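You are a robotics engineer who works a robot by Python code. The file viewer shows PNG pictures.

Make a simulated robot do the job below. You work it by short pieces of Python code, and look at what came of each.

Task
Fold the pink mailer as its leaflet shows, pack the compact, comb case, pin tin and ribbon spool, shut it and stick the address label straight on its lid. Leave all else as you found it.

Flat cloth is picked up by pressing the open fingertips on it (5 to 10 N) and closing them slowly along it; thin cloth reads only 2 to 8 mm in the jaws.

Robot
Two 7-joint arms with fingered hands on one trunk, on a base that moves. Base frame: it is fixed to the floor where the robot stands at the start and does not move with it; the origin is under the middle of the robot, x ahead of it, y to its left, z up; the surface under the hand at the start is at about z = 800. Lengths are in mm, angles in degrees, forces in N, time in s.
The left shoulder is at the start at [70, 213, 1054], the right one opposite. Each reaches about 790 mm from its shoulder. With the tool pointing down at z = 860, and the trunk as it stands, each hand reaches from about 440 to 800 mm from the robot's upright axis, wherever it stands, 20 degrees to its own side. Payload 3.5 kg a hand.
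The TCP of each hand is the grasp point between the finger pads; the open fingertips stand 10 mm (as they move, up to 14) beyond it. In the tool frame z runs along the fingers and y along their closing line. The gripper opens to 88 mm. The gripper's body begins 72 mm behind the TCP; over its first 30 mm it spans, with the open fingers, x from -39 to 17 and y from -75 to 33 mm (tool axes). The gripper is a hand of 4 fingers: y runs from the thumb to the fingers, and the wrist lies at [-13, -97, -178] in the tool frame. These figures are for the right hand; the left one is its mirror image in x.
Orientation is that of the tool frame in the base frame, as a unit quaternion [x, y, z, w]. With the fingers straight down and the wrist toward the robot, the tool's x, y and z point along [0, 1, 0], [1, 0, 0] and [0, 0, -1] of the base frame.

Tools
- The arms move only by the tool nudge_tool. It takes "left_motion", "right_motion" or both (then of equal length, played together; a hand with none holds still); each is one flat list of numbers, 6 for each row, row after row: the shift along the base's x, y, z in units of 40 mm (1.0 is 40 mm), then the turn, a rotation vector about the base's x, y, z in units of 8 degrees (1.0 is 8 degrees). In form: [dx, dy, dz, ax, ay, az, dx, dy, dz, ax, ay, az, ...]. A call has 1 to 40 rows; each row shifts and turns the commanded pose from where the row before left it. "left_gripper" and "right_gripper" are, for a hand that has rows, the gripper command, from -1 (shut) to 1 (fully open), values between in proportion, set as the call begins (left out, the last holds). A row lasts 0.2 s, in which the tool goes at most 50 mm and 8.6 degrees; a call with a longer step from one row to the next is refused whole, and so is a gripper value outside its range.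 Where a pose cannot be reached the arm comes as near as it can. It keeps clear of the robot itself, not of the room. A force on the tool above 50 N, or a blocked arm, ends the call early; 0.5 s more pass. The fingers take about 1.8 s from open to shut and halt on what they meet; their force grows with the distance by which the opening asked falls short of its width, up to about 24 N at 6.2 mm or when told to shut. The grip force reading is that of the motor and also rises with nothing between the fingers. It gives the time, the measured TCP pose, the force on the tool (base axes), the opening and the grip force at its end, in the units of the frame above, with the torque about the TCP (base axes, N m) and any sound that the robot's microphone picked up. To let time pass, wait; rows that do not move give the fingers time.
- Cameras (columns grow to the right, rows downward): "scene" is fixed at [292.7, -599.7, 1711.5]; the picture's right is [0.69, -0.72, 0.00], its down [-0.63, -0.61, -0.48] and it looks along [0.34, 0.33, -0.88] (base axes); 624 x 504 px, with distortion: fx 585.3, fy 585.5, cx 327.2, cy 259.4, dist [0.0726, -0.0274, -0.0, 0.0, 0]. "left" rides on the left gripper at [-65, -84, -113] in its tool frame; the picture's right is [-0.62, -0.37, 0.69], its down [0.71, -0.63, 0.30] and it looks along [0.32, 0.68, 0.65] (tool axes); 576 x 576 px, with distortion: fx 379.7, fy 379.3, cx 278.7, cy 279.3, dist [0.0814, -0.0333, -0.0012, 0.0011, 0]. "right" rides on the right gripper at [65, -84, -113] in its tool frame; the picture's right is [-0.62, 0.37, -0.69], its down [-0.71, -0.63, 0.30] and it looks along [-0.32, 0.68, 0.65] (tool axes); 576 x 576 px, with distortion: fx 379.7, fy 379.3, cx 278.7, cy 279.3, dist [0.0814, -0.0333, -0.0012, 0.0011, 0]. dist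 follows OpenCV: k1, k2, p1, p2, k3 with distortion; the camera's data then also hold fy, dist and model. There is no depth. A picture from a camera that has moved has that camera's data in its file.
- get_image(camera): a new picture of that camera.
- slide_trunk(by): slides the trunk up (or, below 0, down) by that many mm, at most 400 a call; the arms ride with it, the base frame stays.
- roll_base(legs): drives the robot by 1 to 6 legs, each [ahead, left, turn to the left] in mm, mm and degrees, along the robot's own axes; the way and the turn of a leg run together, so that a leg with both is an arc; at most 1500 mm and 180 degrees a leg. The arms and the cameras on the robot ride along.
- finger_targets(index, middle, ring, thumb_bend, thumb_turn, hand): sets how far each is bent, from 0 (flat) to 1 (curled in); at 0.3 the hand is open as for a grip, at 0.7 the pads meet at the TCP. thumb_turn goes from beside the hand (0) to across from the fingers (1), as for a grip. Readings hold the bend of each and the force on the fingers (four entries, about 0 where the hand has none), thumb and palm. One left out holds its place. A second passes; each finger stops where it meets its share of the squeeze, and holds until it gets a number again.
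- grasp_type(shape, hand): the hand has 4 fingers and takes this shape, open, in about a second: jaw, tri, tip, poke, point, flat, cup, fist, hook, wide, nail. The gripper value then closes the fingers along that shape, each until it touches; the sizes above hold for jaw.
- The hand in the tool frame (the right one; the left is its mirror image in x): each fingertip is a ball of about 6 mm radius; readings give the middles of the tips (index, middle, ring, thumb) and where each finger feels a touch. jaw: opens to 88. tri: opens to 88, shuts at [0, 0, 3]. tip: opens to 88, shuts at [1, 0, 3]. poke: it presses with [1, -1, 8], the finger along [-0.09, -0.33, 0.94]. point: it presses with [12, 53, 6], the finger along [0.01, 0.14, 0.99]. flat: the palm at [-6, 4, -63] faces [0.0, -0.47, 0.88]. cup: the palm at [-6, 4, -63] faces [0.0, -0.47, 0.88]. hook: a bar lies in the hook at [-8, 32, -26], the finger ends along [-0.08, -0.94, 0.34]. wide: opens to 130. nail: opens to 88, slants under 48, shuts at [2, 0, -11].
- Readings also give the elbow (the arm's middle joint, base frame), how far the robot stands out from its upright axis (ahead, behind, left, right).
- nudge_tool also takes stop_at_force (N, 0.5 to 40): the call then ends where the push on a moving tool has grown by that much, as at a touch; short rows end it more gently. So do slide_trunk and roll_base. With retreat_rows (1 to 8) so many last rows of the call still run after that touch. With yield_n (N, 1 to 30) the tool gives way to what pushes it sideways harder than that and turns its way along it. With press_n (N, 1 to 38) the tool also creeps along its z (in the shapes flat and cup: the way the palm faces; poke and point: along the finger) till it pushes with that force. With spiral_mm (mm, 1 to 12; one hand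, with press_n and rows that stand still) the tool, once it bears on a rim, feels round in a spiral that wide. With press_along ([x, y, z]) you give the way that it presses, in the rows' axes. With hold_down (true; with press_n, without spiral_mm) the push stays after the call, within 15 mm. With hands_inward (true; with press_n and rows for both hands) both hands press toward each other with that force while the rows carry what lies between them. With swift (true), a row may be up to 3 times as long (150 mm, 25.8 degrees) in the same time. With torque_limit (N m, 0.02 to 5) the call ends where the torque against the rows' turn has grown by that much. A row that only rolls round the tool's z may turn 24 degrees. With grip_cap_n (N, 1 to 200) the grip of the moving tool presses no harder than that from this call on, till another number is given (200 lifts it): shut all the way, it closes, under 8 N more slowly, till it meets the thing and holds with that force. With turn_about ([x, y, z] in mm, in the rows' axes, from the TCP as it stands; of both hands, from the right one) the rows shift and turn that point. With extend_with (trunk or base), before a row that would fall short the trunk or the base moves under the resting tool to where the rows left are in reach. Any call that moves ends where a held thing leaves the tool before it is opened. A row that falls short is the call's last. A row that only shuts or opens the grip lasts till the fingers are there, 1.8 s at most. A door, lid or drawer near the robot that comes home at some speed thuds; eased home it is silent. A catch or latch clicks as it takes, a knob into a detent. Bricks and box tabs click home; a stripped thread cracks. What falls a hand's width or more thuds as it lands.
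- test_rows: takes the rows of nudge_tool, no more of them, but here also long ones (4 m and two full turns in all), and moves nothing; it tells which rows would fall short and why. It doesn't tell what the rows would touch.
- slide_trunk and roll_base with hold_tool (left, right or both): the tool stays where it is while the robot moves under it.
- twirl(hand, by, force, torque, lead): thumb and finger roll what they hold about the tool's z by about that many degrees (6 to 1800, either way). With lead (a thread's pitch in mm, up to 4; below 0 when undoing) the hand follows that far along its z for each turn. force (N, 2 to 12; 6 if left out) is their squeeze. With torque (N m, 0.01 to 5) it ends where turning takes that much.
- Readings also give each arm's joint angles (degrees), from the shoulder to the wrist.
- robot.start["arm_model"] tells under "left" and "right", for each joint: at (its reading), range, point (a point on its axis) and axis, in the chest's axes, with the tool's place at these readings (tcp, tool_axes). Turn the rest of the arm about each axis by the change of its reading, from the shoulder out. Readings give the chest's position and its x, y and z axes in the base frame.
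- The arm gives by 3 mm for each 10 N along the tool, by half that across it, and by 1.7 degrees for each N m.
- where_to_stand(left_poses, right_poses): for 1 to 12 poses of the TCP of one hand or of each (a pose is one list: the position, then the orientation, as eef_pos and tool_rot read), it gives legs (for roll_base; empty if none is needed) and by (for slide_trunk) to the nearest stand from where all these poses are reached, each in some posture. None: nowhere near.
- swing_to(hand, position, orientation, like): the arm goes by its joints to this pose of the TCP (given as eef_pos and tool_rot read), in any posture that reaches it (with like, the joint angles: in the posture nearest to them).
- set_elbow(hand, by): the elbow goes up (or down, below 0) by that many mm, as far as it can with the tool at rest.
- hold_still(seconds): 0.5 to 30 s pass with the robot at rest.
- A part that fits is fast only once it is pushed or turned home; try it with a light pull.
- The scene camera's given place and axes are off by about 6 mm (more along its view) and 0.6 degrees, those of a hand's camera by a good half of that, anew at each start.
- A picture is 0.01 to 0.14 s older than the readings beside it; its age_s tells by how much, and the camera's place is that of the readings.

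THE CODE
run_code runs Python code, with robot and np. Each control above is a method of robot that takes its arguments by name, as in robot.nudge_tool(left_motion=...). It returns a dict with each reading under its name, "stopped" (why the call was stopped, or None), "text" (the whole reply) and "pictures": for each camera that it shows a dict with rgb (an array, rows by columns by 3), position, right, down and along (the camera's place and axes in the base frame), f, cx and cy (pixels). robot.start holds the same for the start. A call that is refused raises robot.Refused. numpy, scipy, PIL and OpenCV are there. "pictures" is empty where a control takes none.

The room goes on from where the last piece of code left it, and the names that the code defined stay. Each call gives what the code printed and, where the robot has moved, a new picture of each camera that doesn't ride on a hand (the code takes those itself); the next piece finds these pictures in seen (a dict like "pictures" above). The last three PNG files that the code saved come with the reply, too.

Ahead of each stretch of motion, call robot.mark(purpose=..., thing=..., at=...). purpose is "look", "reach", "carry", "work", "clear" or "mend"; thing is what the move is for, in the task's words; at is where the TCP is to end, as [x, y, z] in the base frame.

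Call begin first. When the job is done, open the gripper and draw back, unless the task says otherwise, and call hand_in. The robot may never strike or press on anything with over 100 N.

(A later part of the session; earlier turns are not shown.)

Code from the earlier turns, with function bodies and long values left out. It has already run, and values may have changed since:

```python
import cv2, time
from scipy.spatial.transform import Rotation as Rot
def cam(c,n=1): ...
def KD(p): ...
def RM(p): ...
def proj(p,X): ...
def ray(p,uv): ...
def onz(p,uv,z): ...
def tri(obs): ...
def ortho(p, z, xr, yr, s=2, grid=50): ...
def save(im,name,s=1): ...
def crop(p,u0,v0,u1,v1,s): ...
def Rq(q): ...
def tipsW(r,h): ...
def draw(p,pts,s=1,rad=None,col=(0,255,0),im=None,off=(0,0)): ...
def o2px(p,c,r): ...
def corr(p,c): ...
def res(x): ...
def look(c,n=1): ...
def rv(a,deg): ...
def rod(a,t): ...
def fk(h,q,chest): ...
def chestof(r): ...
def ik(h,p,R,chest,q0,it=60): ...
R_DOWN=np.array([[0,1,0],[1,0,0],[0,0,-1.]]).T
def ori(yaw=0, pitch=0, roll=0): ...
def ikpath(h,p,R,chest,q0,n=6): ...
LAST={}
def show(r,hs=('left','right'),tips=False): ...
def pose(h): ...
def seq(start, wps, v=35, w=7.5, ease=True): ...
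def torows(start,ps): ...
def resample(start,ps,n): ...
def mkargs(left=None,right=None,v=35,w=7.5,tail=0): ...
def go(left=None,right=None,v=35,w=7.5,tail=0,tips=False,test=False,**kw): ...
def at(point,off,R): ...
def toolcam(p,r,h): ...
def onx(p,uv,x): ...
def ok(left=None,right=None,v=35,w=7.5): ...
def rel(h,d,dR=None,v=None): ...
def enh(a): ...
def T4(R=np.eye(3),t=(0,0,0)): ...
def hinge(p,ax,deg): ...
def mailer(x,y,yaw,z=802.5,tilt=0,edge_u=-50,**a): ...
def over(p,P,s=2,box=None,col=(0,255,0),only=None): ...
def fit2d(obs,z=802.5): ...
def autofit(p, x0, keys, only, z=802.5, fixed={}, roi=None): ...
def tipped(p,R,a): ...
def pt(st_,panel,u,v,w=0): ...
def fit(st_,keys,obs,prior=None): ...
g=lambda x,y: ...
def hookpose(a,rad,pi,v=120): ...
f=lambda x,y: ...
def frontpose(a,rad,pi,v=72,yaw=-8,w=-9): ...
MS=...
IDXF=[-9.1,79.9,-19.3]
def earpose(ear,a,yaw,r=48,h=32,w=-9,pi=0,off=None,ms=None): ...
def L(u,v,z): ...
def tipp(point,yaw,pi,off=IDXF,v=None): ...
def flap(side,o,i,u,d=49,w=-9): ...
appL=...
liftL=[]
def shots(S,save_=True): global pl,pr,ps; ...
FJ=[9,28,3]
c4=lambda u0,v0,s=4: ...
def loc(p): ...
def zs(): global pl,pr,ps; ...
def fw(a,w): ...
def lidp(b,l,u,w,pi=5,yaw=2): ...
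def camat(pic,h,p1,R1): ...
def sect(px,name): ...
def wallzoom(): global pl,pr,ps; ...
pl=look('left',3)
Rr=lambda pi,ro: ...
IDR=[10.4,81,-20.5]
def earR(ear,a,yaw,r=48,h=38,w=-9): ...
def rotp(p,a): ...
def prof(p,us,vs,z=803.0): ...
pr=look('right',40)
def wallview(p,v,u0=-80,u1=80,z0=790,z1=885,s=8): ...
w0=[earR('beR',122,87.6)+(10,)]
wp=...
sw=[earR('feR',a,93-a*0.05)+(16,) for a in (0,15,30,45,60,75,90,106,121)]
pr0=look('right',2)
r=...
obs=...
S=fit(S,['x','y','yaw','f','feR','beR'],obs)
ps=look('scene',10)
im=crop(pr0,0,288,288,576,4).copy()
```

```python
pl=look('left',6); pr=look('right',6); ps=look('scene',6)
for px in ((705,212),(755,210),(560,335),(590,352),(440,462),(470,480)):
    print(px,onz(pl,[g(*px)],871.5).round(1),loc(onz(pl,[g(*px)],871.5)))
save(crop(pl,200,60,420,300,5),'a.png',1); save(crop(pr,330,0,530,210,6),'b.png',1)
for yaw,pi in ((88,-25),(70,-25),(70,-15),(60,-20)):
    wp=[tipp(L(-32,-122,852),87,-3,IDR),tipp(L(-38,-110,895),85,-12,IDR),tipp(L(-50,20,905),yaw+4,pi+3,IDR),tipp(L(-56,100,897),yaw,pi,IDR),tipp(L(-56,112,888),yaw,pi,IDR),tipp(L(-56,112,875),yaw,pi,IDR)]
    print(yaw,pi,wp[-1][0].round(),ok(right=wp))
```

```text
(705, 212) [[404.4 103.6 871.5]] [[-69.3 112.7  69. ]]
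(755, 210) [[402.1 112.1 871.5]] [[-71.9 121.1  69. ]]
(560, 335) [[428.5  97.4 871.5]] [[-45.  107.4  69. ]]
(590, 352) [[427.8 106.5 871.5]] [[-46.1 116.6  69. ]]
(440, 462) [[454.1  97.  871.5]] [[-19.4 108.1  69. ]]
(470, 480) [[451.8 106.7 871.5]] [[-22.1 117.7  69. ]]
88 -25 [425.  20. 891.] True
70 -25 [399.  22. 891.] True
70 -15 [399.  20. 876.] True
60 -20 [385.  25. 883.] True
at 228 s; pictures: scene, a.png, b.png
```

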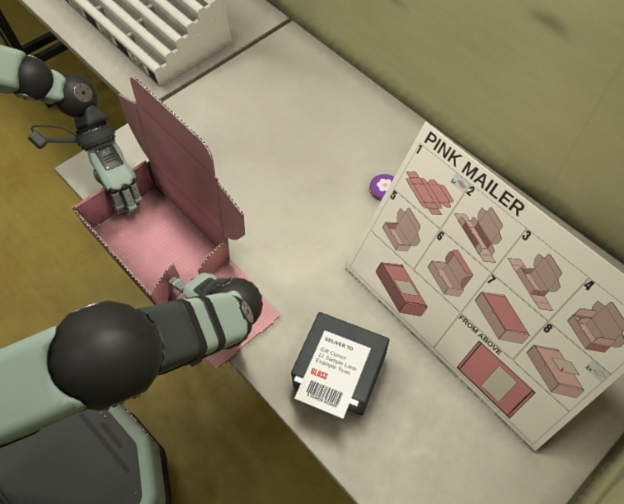

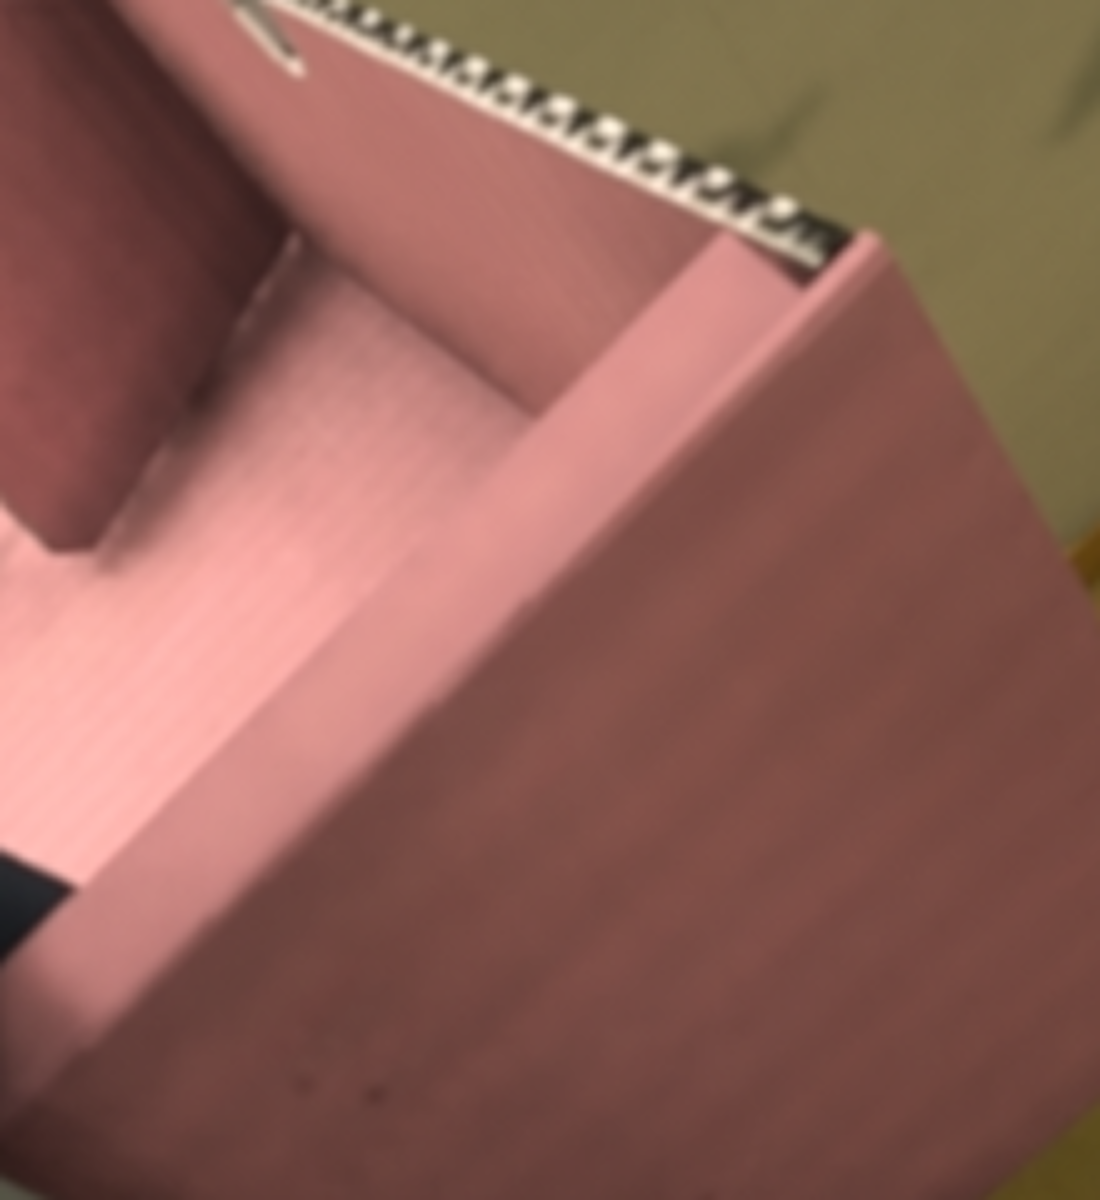

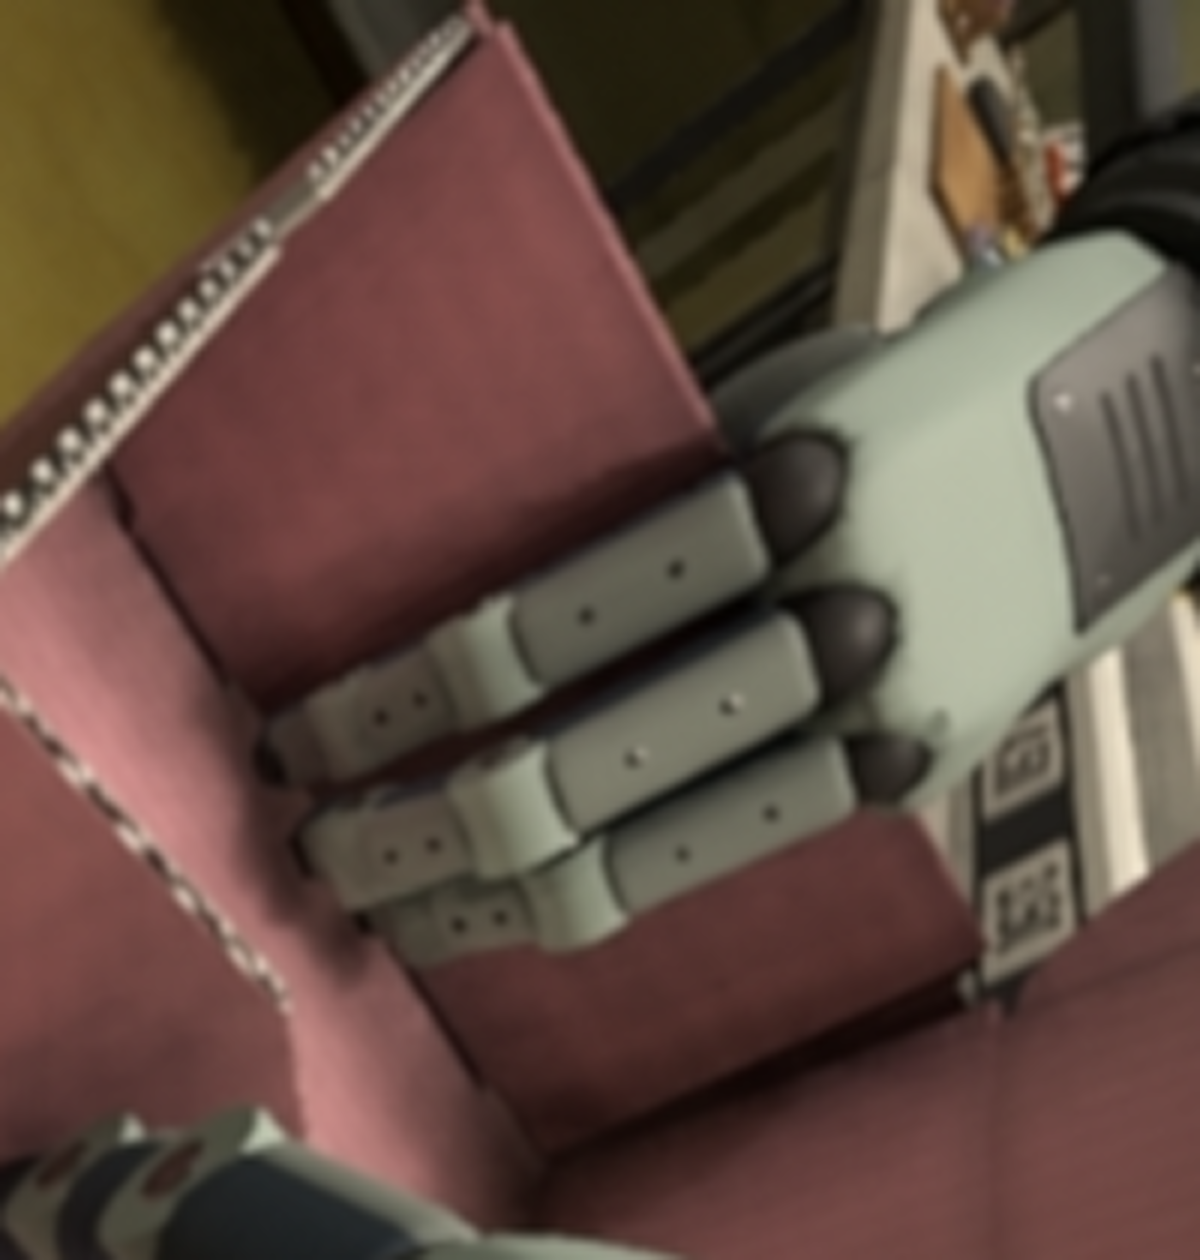

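```python
a=c4(200,60,5); b=c4(330,0,6)
X,e=tri([(pl,[a(730,233)]),(pr,[b(503,24)])]); print(X,e,loc(X))
X2,e=tri([(pl,[a(868,230)]),(pr,[b(478,-2)])]); print(X2,e,loc(X2))
for px in ((730,233),(75,888),(540,415),(810,287),(885,245),(530,598),(85,1050)): print(px,loc(onz(pl,[a(*px)],X[2])),loc(onz(pl,[a(*px)],870)))
```

```text
[406.42 101.8  871.44] [1.140851258490885, 1.1408512584908836] [[-67.2 111.   68.9]]
[402.64 108.33 869.36] [1.103781920624913, 1.1037819206249126] [[-71.2 117.4  66.9]]
(730, 233) [[-68.4 110.5  68.9]] [[-69.2 107.9  67.5]]
(75, 888) [[-16.9 108.7  68.9]] [[-16.3 106.1  67.5]]
(540, 415) [[-55.1 109.3  68.9]] [[-55.4 106.7  67.5]]
(810, 287) [[-67.6 120.   68.9]] [[-68.3 117.7  67.5]]
(885, 245) [[-71.  122.2  68.9]] [[-71.7 120.   67.5]]
(530, 598) [[-47.3 121.7  68.9]] [[-47.4 119.4  67.5]]
(85, 1050) [[-13.2 122.   68.9]] [[-12.5 119.7  67.5]]
at 228 s; pictures: none, as the robot has not moved
```

```python
yaw,pi=72,-25
wp=[tipp(L(-32,-122,852),87,-3,IDR,22),tipp(L(-38,-112,896),85,-12,IDR),tipp(L(-46,20,905),yaw+4,pi+3,IDR),tipp(L(-50,98,897),yaw,pi,IDR),tipp(L(-50,111.5,886),yaw,pi,IDR,15)]
dn=[tipp(L(-50,111.5,869),yaw,pi,IDR,3)]
assert ok(right=wp+dn)
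robot.mark(purpose='reach',thing='pink mailer: top of the left wall',at=wp[-1][0].round().tolist())
r=go(right=wp,v=38,tail=1)
pl=look('left',3); pr=look('right',6); print(loc(tipsW(r,'right')[0]))
save(crop(pl,0,0,576,576,2),'a.png',1); save(crop(pr,0,0,576,576,2),'b.png',1); save(wallview(pr,108.5),'c.png',1)
```

```text
t 232.0 stopped: None
left [471.3  99.3 810.1] yaw/pitch/roll [-96.1   5.1  -9.7] F [-2.4, 0.7, 25.4] M [-0.24, -0.36, -0.05] w 18.2 ff [1.1, 12.4, 10.1, 0.0, 5.5, 0.1] q [  97.   22.   35.   70.   -0.  -50. -101.]
right [407.5  20.3 901. ] yaw/pitch/roll [ 72.2 -25.2  -0.1] F [0.1, 0.3, 0.6] M [0.02, 0.0, 0.02] w 102.1 ff [0.0, 0.0, 0.0, 0.1, 0.1, 0.0] q [129. -12.  33.  95.  11. -27. -50.]
   left_still pressing with : 26
   left_touch : [[-2.2, 6.8, 6.1], [12.2, 12.4, 6.3], [24.9, 6.1, 4.1], [1.1, -10.0, 5.8]]
   right joints allow a turn about the tool's z of : [20.0, -90.0]
   stops so far : 1, the hardest at 51 N
[[-50.5 113.   83.2]]
at 232 s; pictures: scene, a.png, b.png, c.png
```

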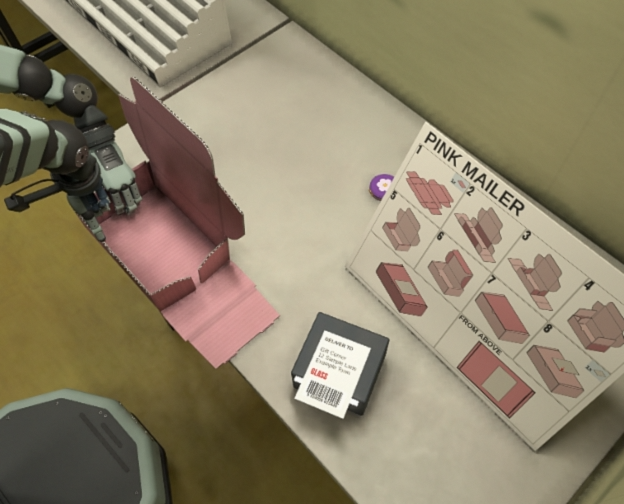

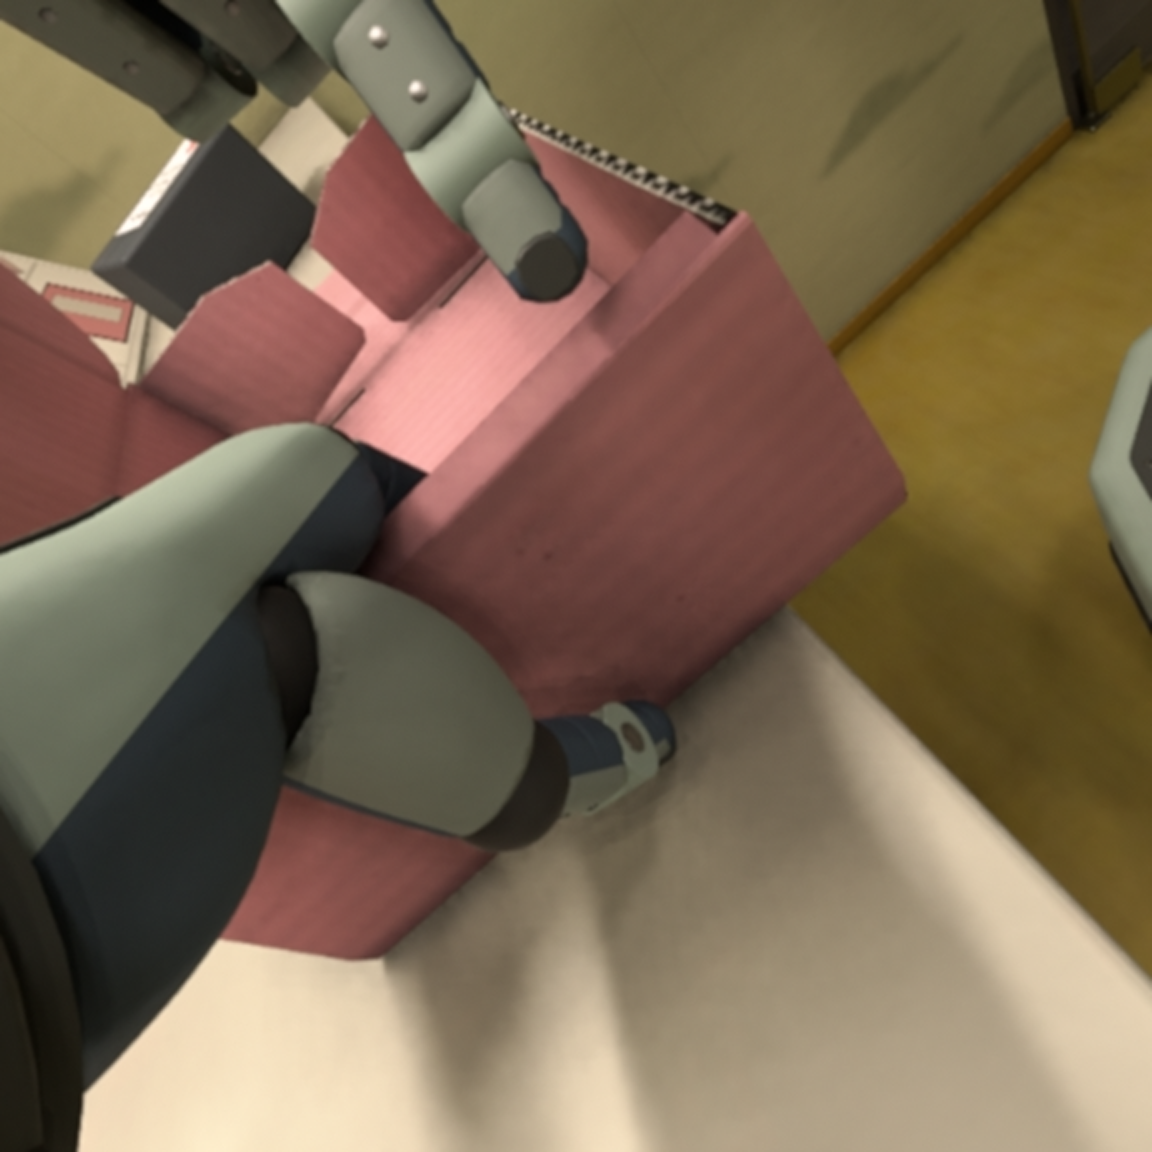

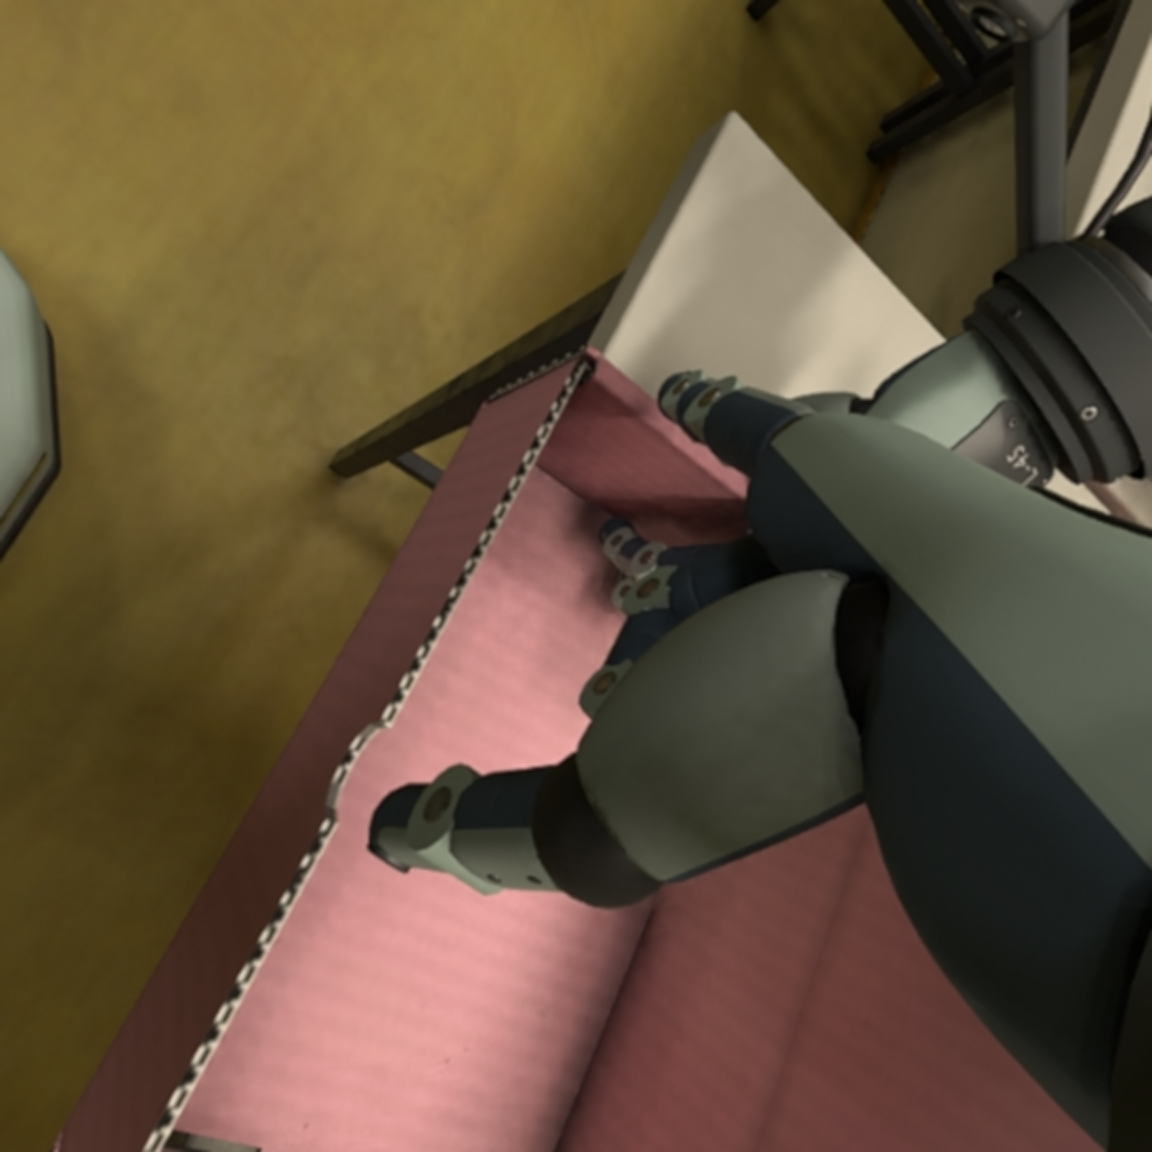

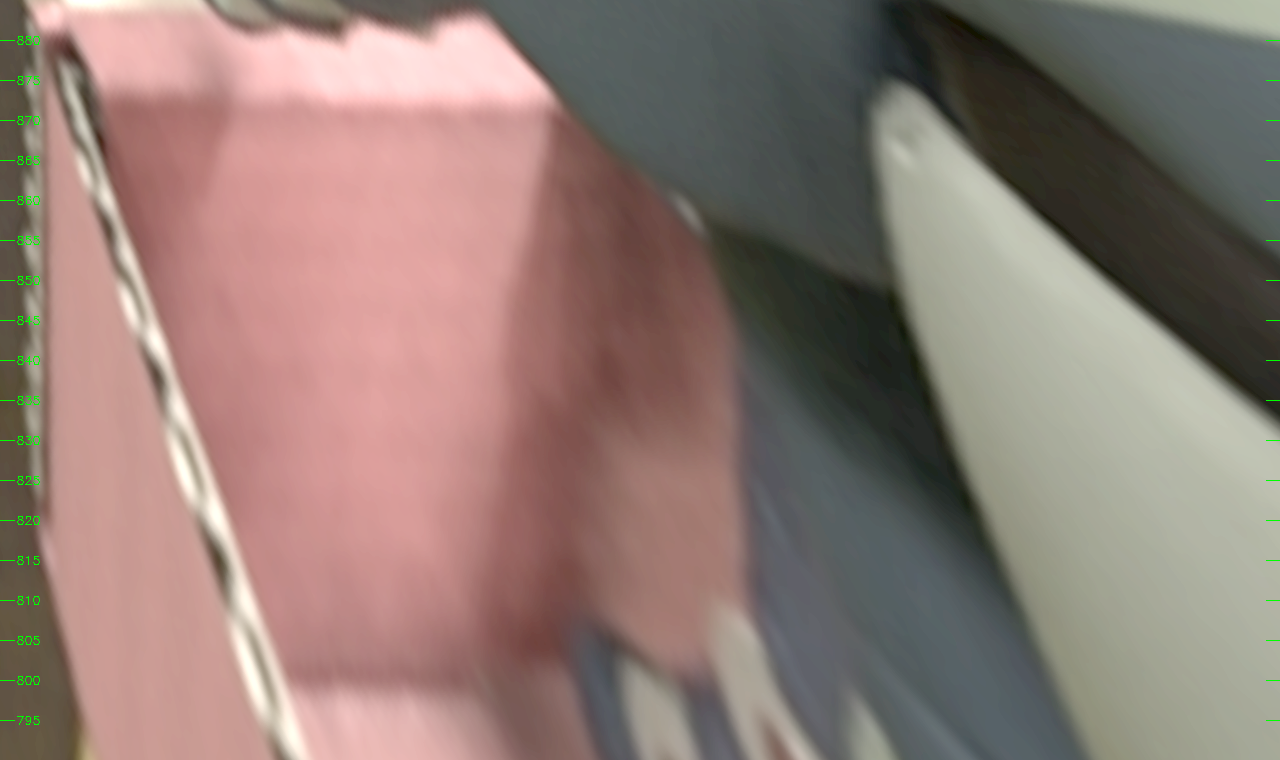

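```python
prA=pr; plA=pl
robot.mark(purpose='work',thing='pink mailer: press the left tabs into their slots',at=dn[-1][0].round().tolist())
dn=[tipp(L(-50,111,869),yaw,pi,IDR,3)]
r=go(right=dn,stop_at_force=8)
pl=look('left',4); pr=look('right',10); print(loc(tipsW(r,'right')[0]))
save(crop(pl,200,60,420,300,5),'a.png',1); save(crop(pr,240,160,380,300,8),'b.png',1); save(wallview(pr,108.5),'c.png',1)
```

```text
t 233.7 stopped: None
left [471.3  99.3 810.1] yaw/pitch/roll [-96.1   5.1  -9.7] F [-2.9, 0.4, 26.7] M [-0.23, -0.36, -0.1] w 18.2 ff [1.1, 12.5, 10.2, 0.1, 5.8, 0.2] q [  97.   22.   35.   70.   -0.  -50. -101.]
right [406.9  20.8 885.3] yaw/pitch/roll [ 71.5 -24.3  -0.1] F [0.8, 0.2, 2.6] M [0.17, -0.04, 0.01] w 105.8 ff [1.8, 0.1, 0.0, 0.0, 0.1, 0.1] q [127. -12.  32.  95.  10. -24. -50.]
   left_still pressing with : 26
   left_touch : [[-2.4, 7.0, 5.9], [12.0, 11.8, 7.3], [24.7, 6.1, 4.5], [2.0, -11.2, 4.6]]
   right_touch : [[10.3, 85.7, -23.4], None, None, None]
   right joints allow a turn about the tool's z of : [30.0, -90.0]
   stops so far : 1, the hardest at 51 N
[[-48.  118.4  72.4]]
at 234 s; pictures: scene, a.png, b.png, c.png
```

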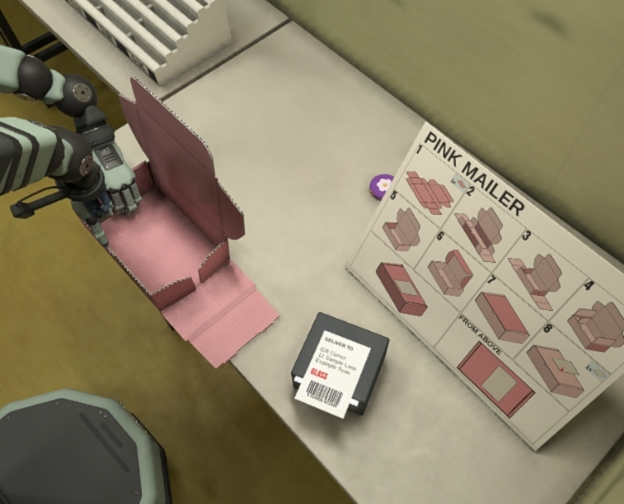

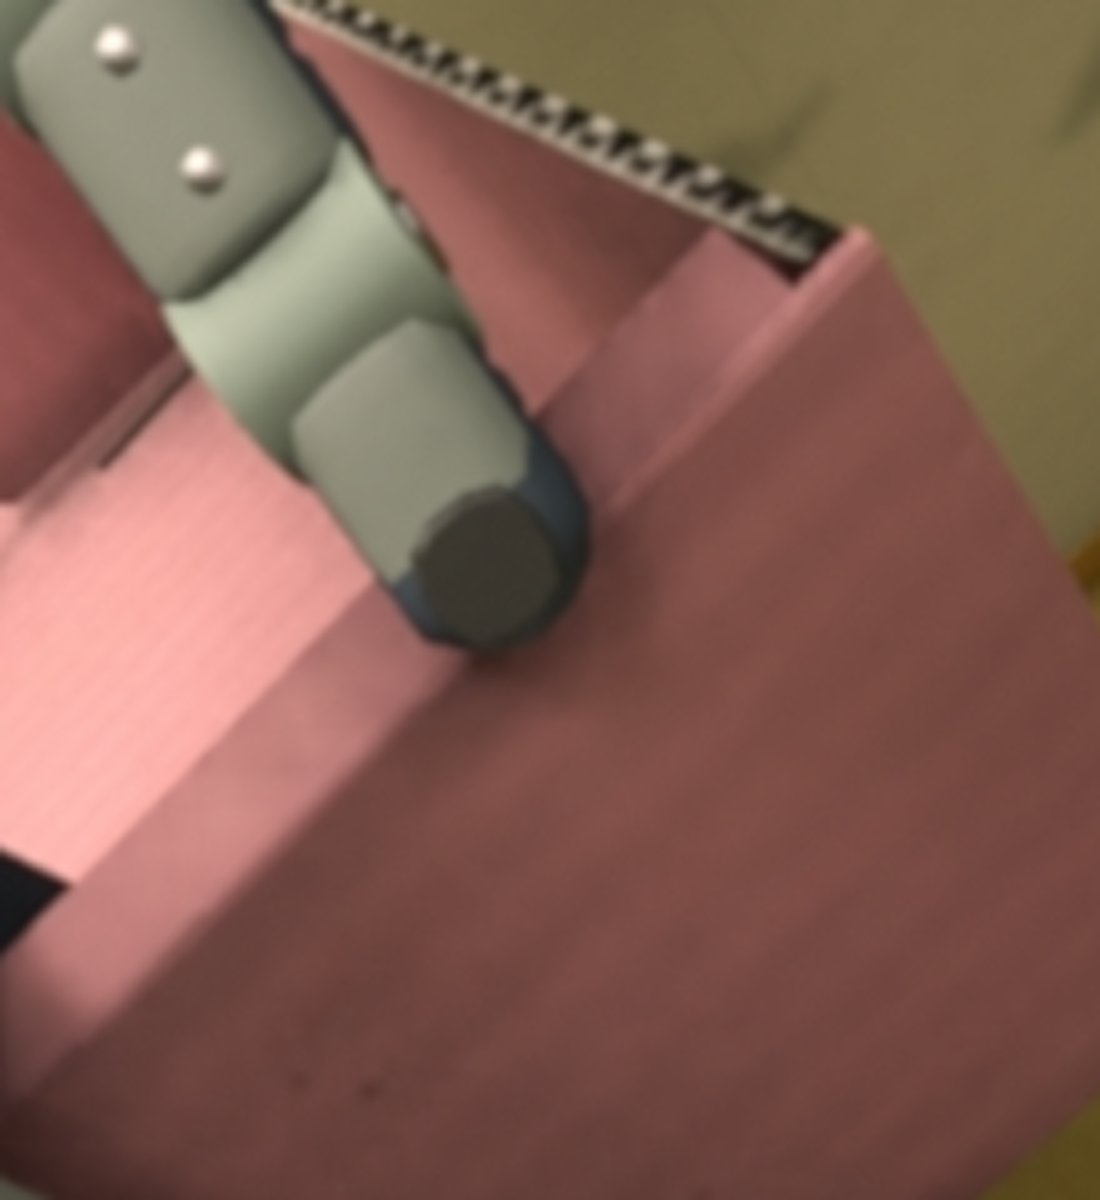

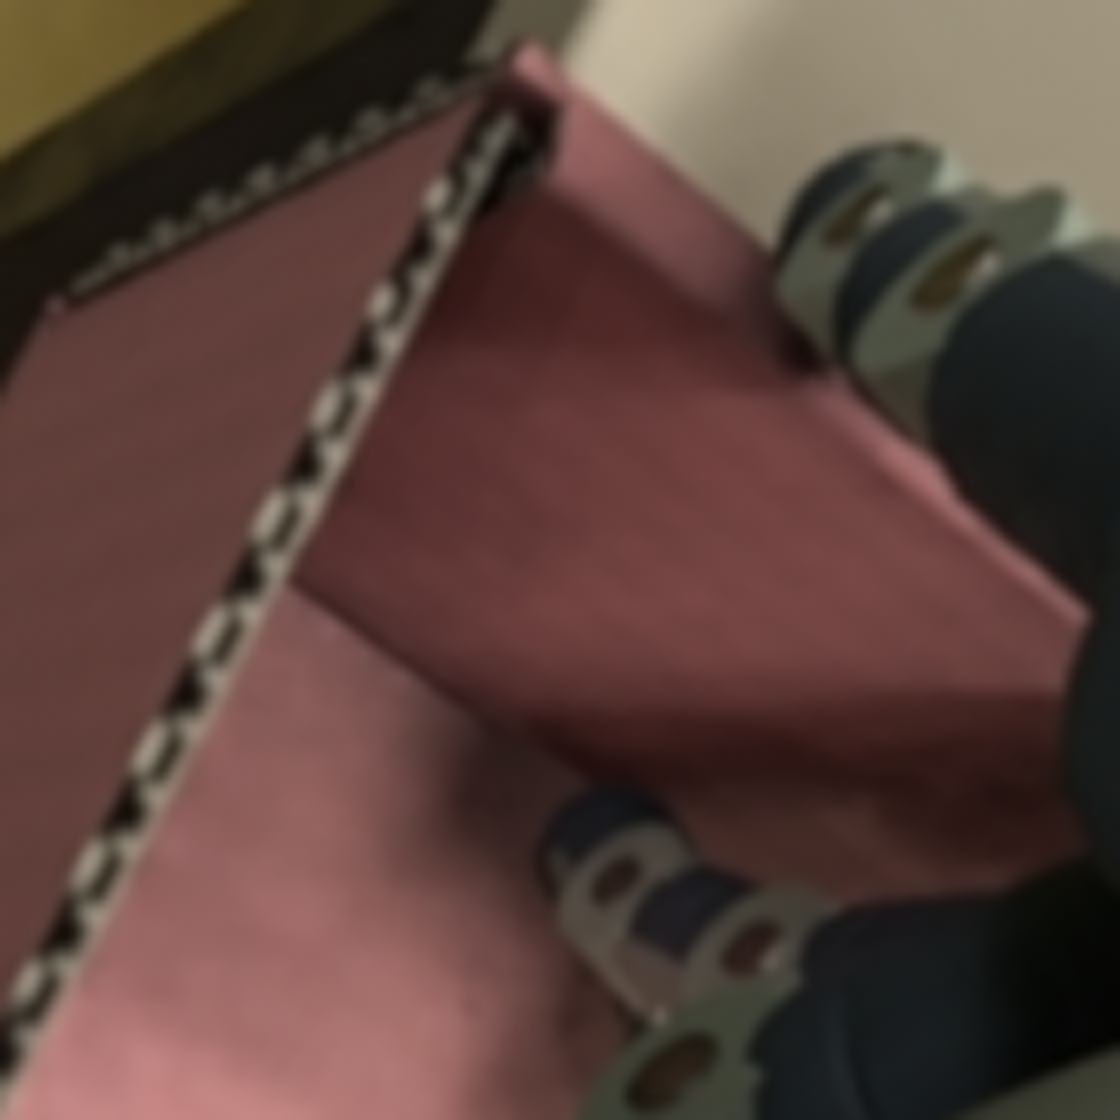

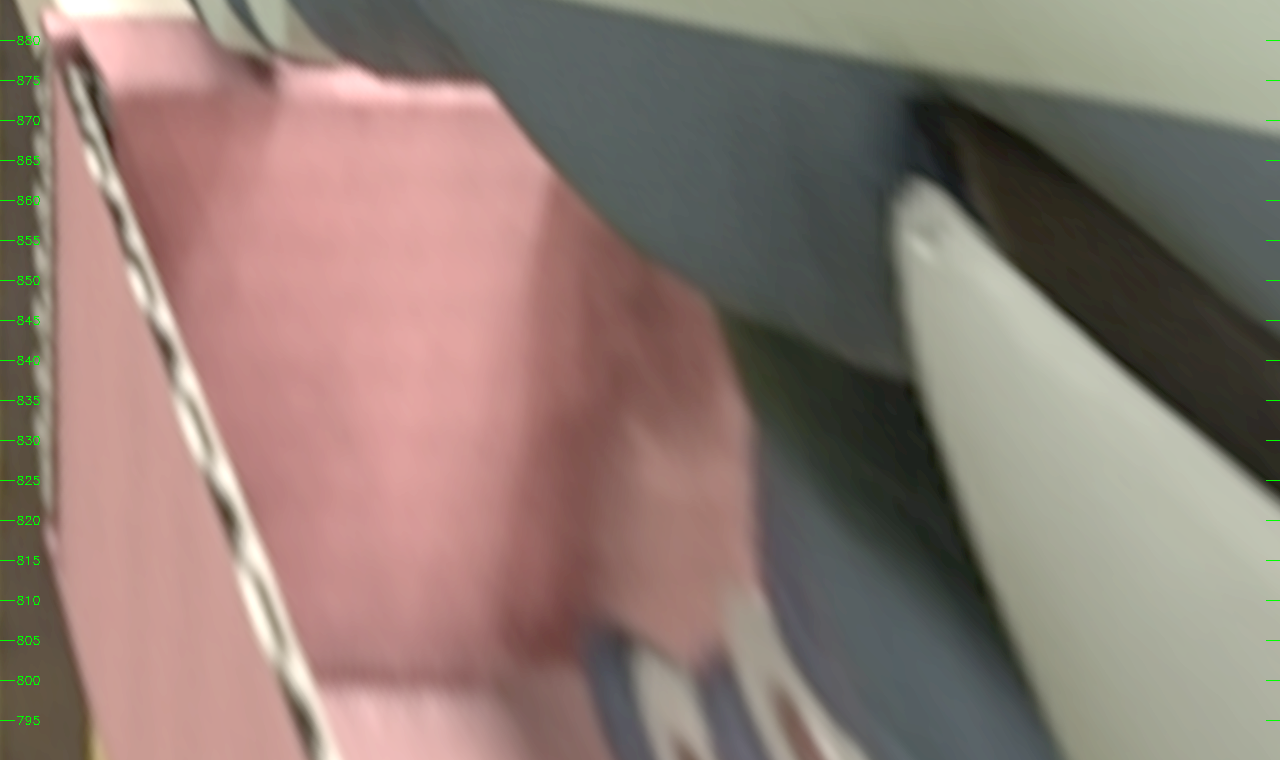

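```python
pr=look('right',40)
im=crop(pr,238,158,328,268,12).astype(float)/255; save((np.clip(im*2.0,0,1)**0.6*255).astype(np.uint8),'a.png',1)
print(loc(pr['position']))
def floorview(p,z,u0,u1,v0,v1,s=16,gain=1.8):
    us=np.arange(u1,u0,-1/s); vs=np.arange(v1,v0,-1/s)
    M_=mailer(**MS)[1]['floor']; V,U=np.meshgrid(vs,us)
    X=(np.c_[U.ravel(),V.ravel(),np.full(U.size,z-M_[2,3]),np.ones(U.size)]@M_.T)[:,:3]
    uv=proj(p,X).astype(np.float32)
    im=cv2.remap(p['rgb'],uv[:,0].reshape(U.shape),uv[:,1].reshape(U.shape),cv2.INTER_CUBIC).astype(float)/255
    im=(np.clip(im*gain,0,1)**0.6*255).astype(np.uint8).copy()
    for v in range(int(np.ceil(v0/2)*2),int(v1),2):
        x=int((v1-v)*s); cv2.line(im,(x,0),(x,10),(0,255,0),1); cv2.line(im,(x,im.shape[0]-10),(x,im.shape[0]),(0,255,0),1)
        if v%4==0: cv2.putText(im,str(v),(x-12,24),0,0.4,(0,255,0),1)
    for u in range(int(np.ceil(u0/10)*10),int(u1),10):
        y=int((u1-u)*s); cv2.line(im,(0,y),(10,y),(0,255,0),1); cv2.putText(im,str(u),(12,y+4),0,0.4,(0,255,0),1)
    return im
save(floorview(pr,802.5,-85,-10,85,135),'b.png',1)
save(floorview(pr,871,-85,-10,85,135),'c.png',1)
```

```text
[[-127.1   19.1  220.3]]
at 234 s; pictures: a.png, b.png, c.png
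```

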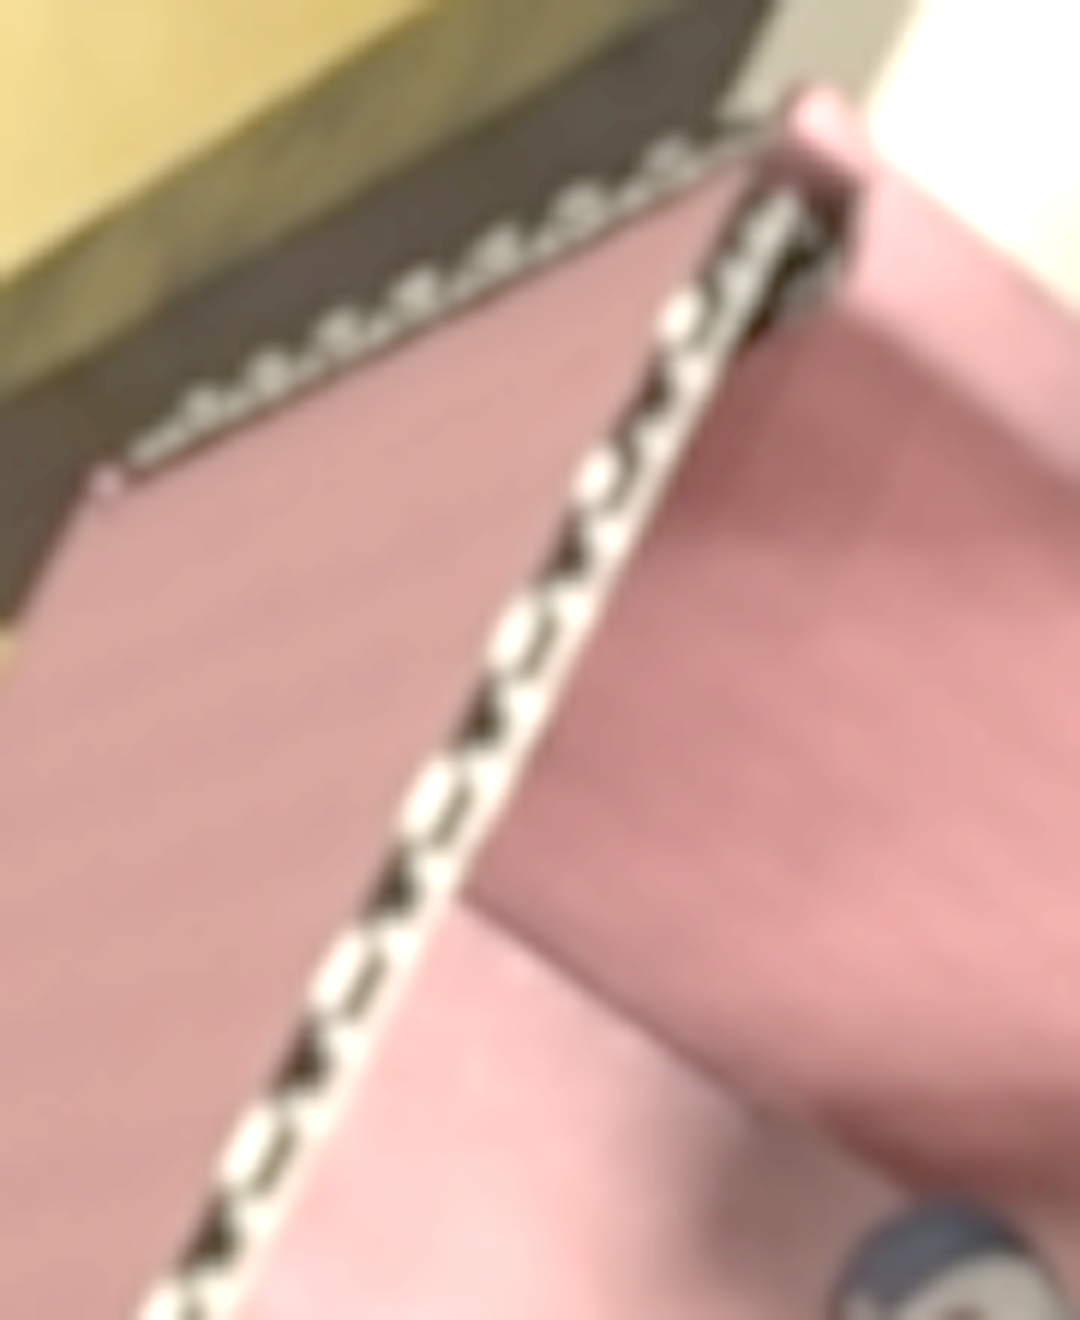

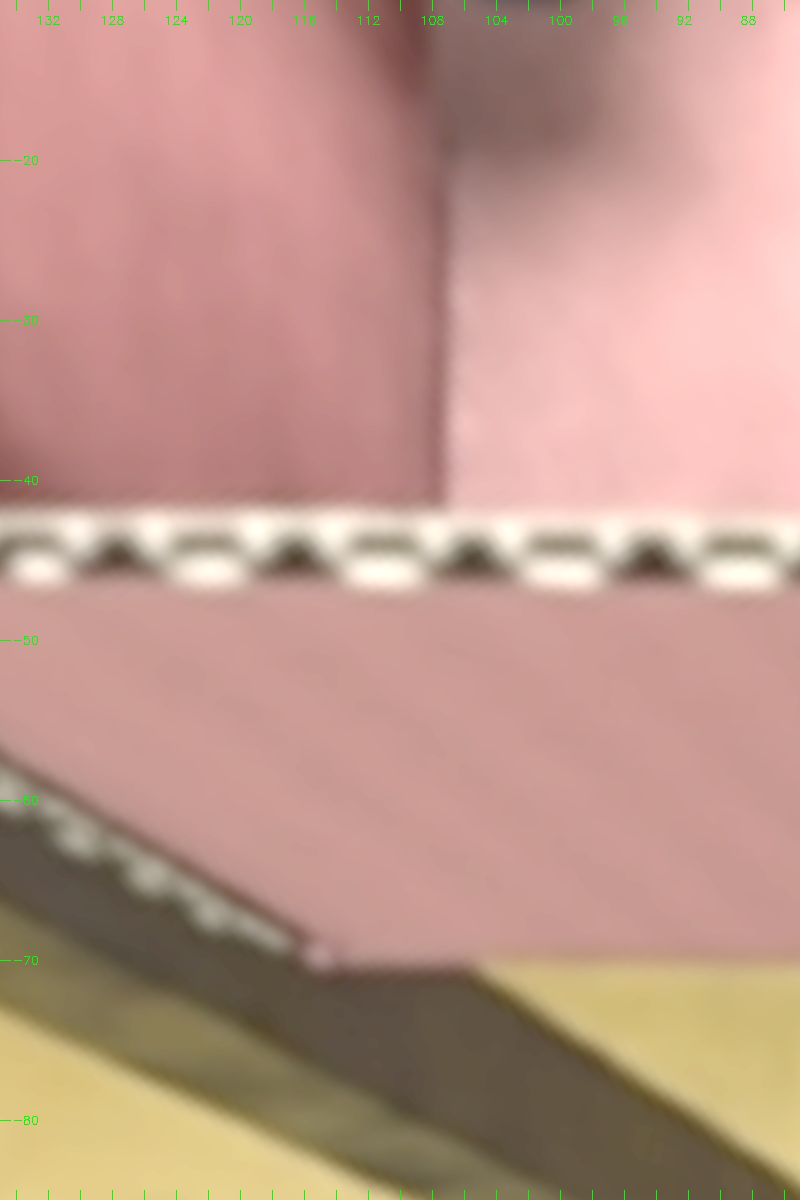

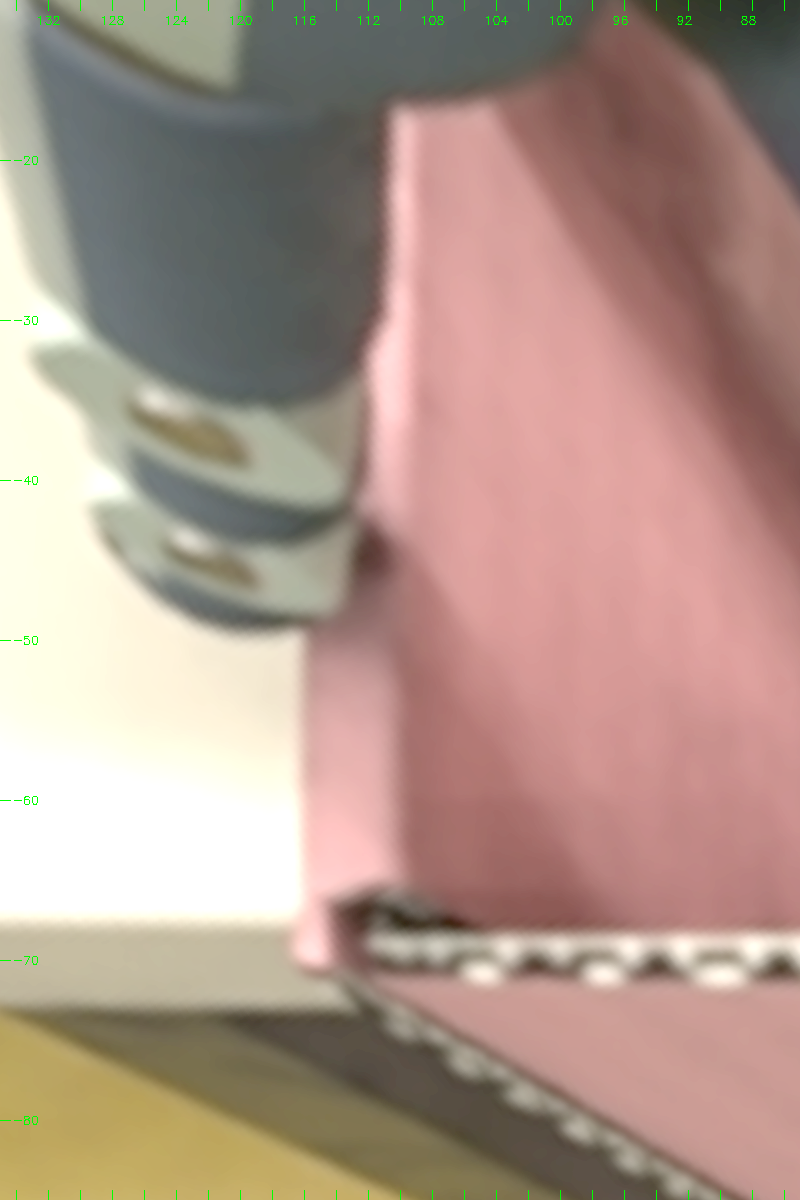

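```python
print(LAST['right_fingertips'],LAST['right_bend'])
for yaw,pi in ((66,-43),(55,-43),(45,-43),(66,-47)):
    wp=[tipp(L(-51,111,881),70,-30,IDR,12),tipp(L(-52,110.5,881),yaw,pi,IDR,25)]
    dn=[tipp(L(-52,110.5,868),yaw,pi,IDR,3)]
    print(yaw,pi,wp[-1][0].round(),ok(right=wp+dn))
```

```text
[[9.7, 85.5, -27.2], [-8.9, -10.6, -35.8], [-19.4, -12.7, -39.9], [3.0, -31.9, 2.5]] [0.0, 0.92, 0.92, 0.6, 0.97]
66 -43 [401.  30. 921.] True
55 -43 [388.  35. 921.] True
45 -43 [377.  42. 921.] True
66 -47 [403.  32. 926.] True
at 234 s; pictures: scene
```

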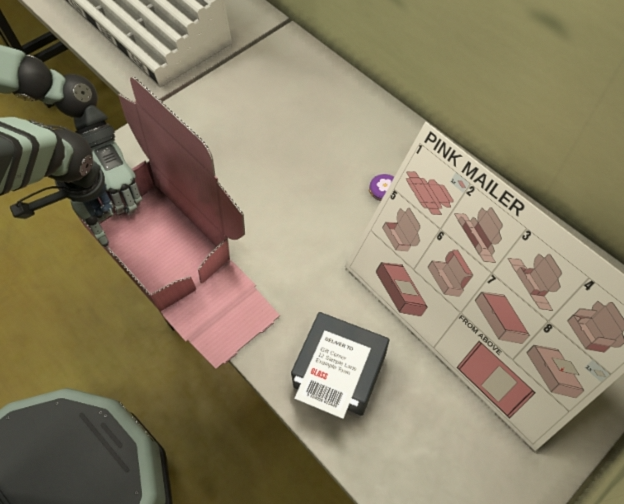

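```python
yaw,pi=55,-59
wp=[tipp(L(-51,111,882),70,-30,IDR,14),tipp(L(-52,110.5,882),yaw,pi,IDR,28)]
dn=[tipp(L(-52,110.5,866),yaw,pi,IDR,2.5)]
if ok(right=wp+dn):
    robot.mark(purpose='work',thing='pink mailer: press the left tabs into their slots',at=dn[-1][0].round().tolist())
    r=go(right=wp,tail=1); print(loc(tipsW(r,'right')[0]))
    pl=look('left',3); pr=look('right',6)
    save(crop(pl,0,0,576,576,2),'a.png',1); save(crop(pr,0,0,576,576,2),'b.png',1)
```

```text
TEST: right hand would fall short: row 6, 7 (row 6: joint 2 at its end (1 is at the shoulder); short by 9.0 mm and 7.0 degrees; no clear posture reaches the last pose from here; it does with the base 71.0 mm ahead and 71.0 to the left; it does with the tool turned by [23.0, -3.0, -18.0] degrees about the base axes; with extend_with the robot looks for a place from which the rows are in reach)
right fingertips at the last pose, as now bent (base frame): [[427.0, 107.0, 863.0], [419.0, 63.0, 951.0], [430.0, 58.0, 955.0], [384.0, 33.0, 950.0]]
at 234 s; pictures: scene
```

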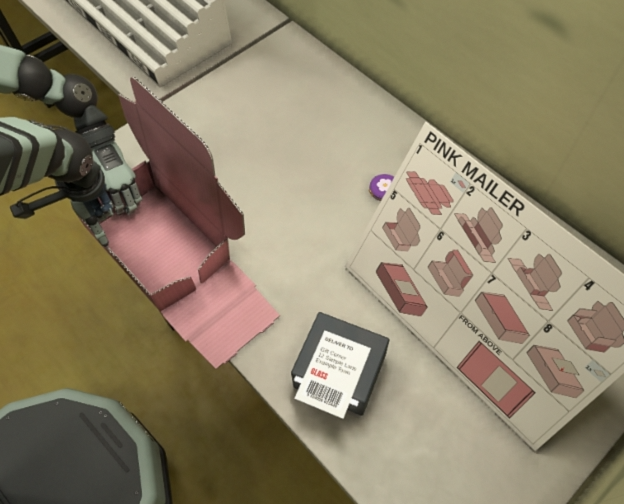

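```python
IA=[5,49,2]
w1=[tipp(L(-48,120,894),64,-28,IDR,18)]
for yaw,pi in ((60,-28),(50,-28),(60,-22)):
    wp=[tipp(L(-52,110.5,884),yaw,pi,IA,25)]
    dn=[tipp(L(-52,110.5,866),yaw,pi,IA,3)]
    print(yaw,pi,wp[-1][0].round(),ok(right=w1+wp+dn))
```

```text
60 -28 [405.  62. 909.] True
50 -28 [398.  65. 909.] True
60 -22 [404.  60. 904.] True
at 234 s; pictures: scene
```

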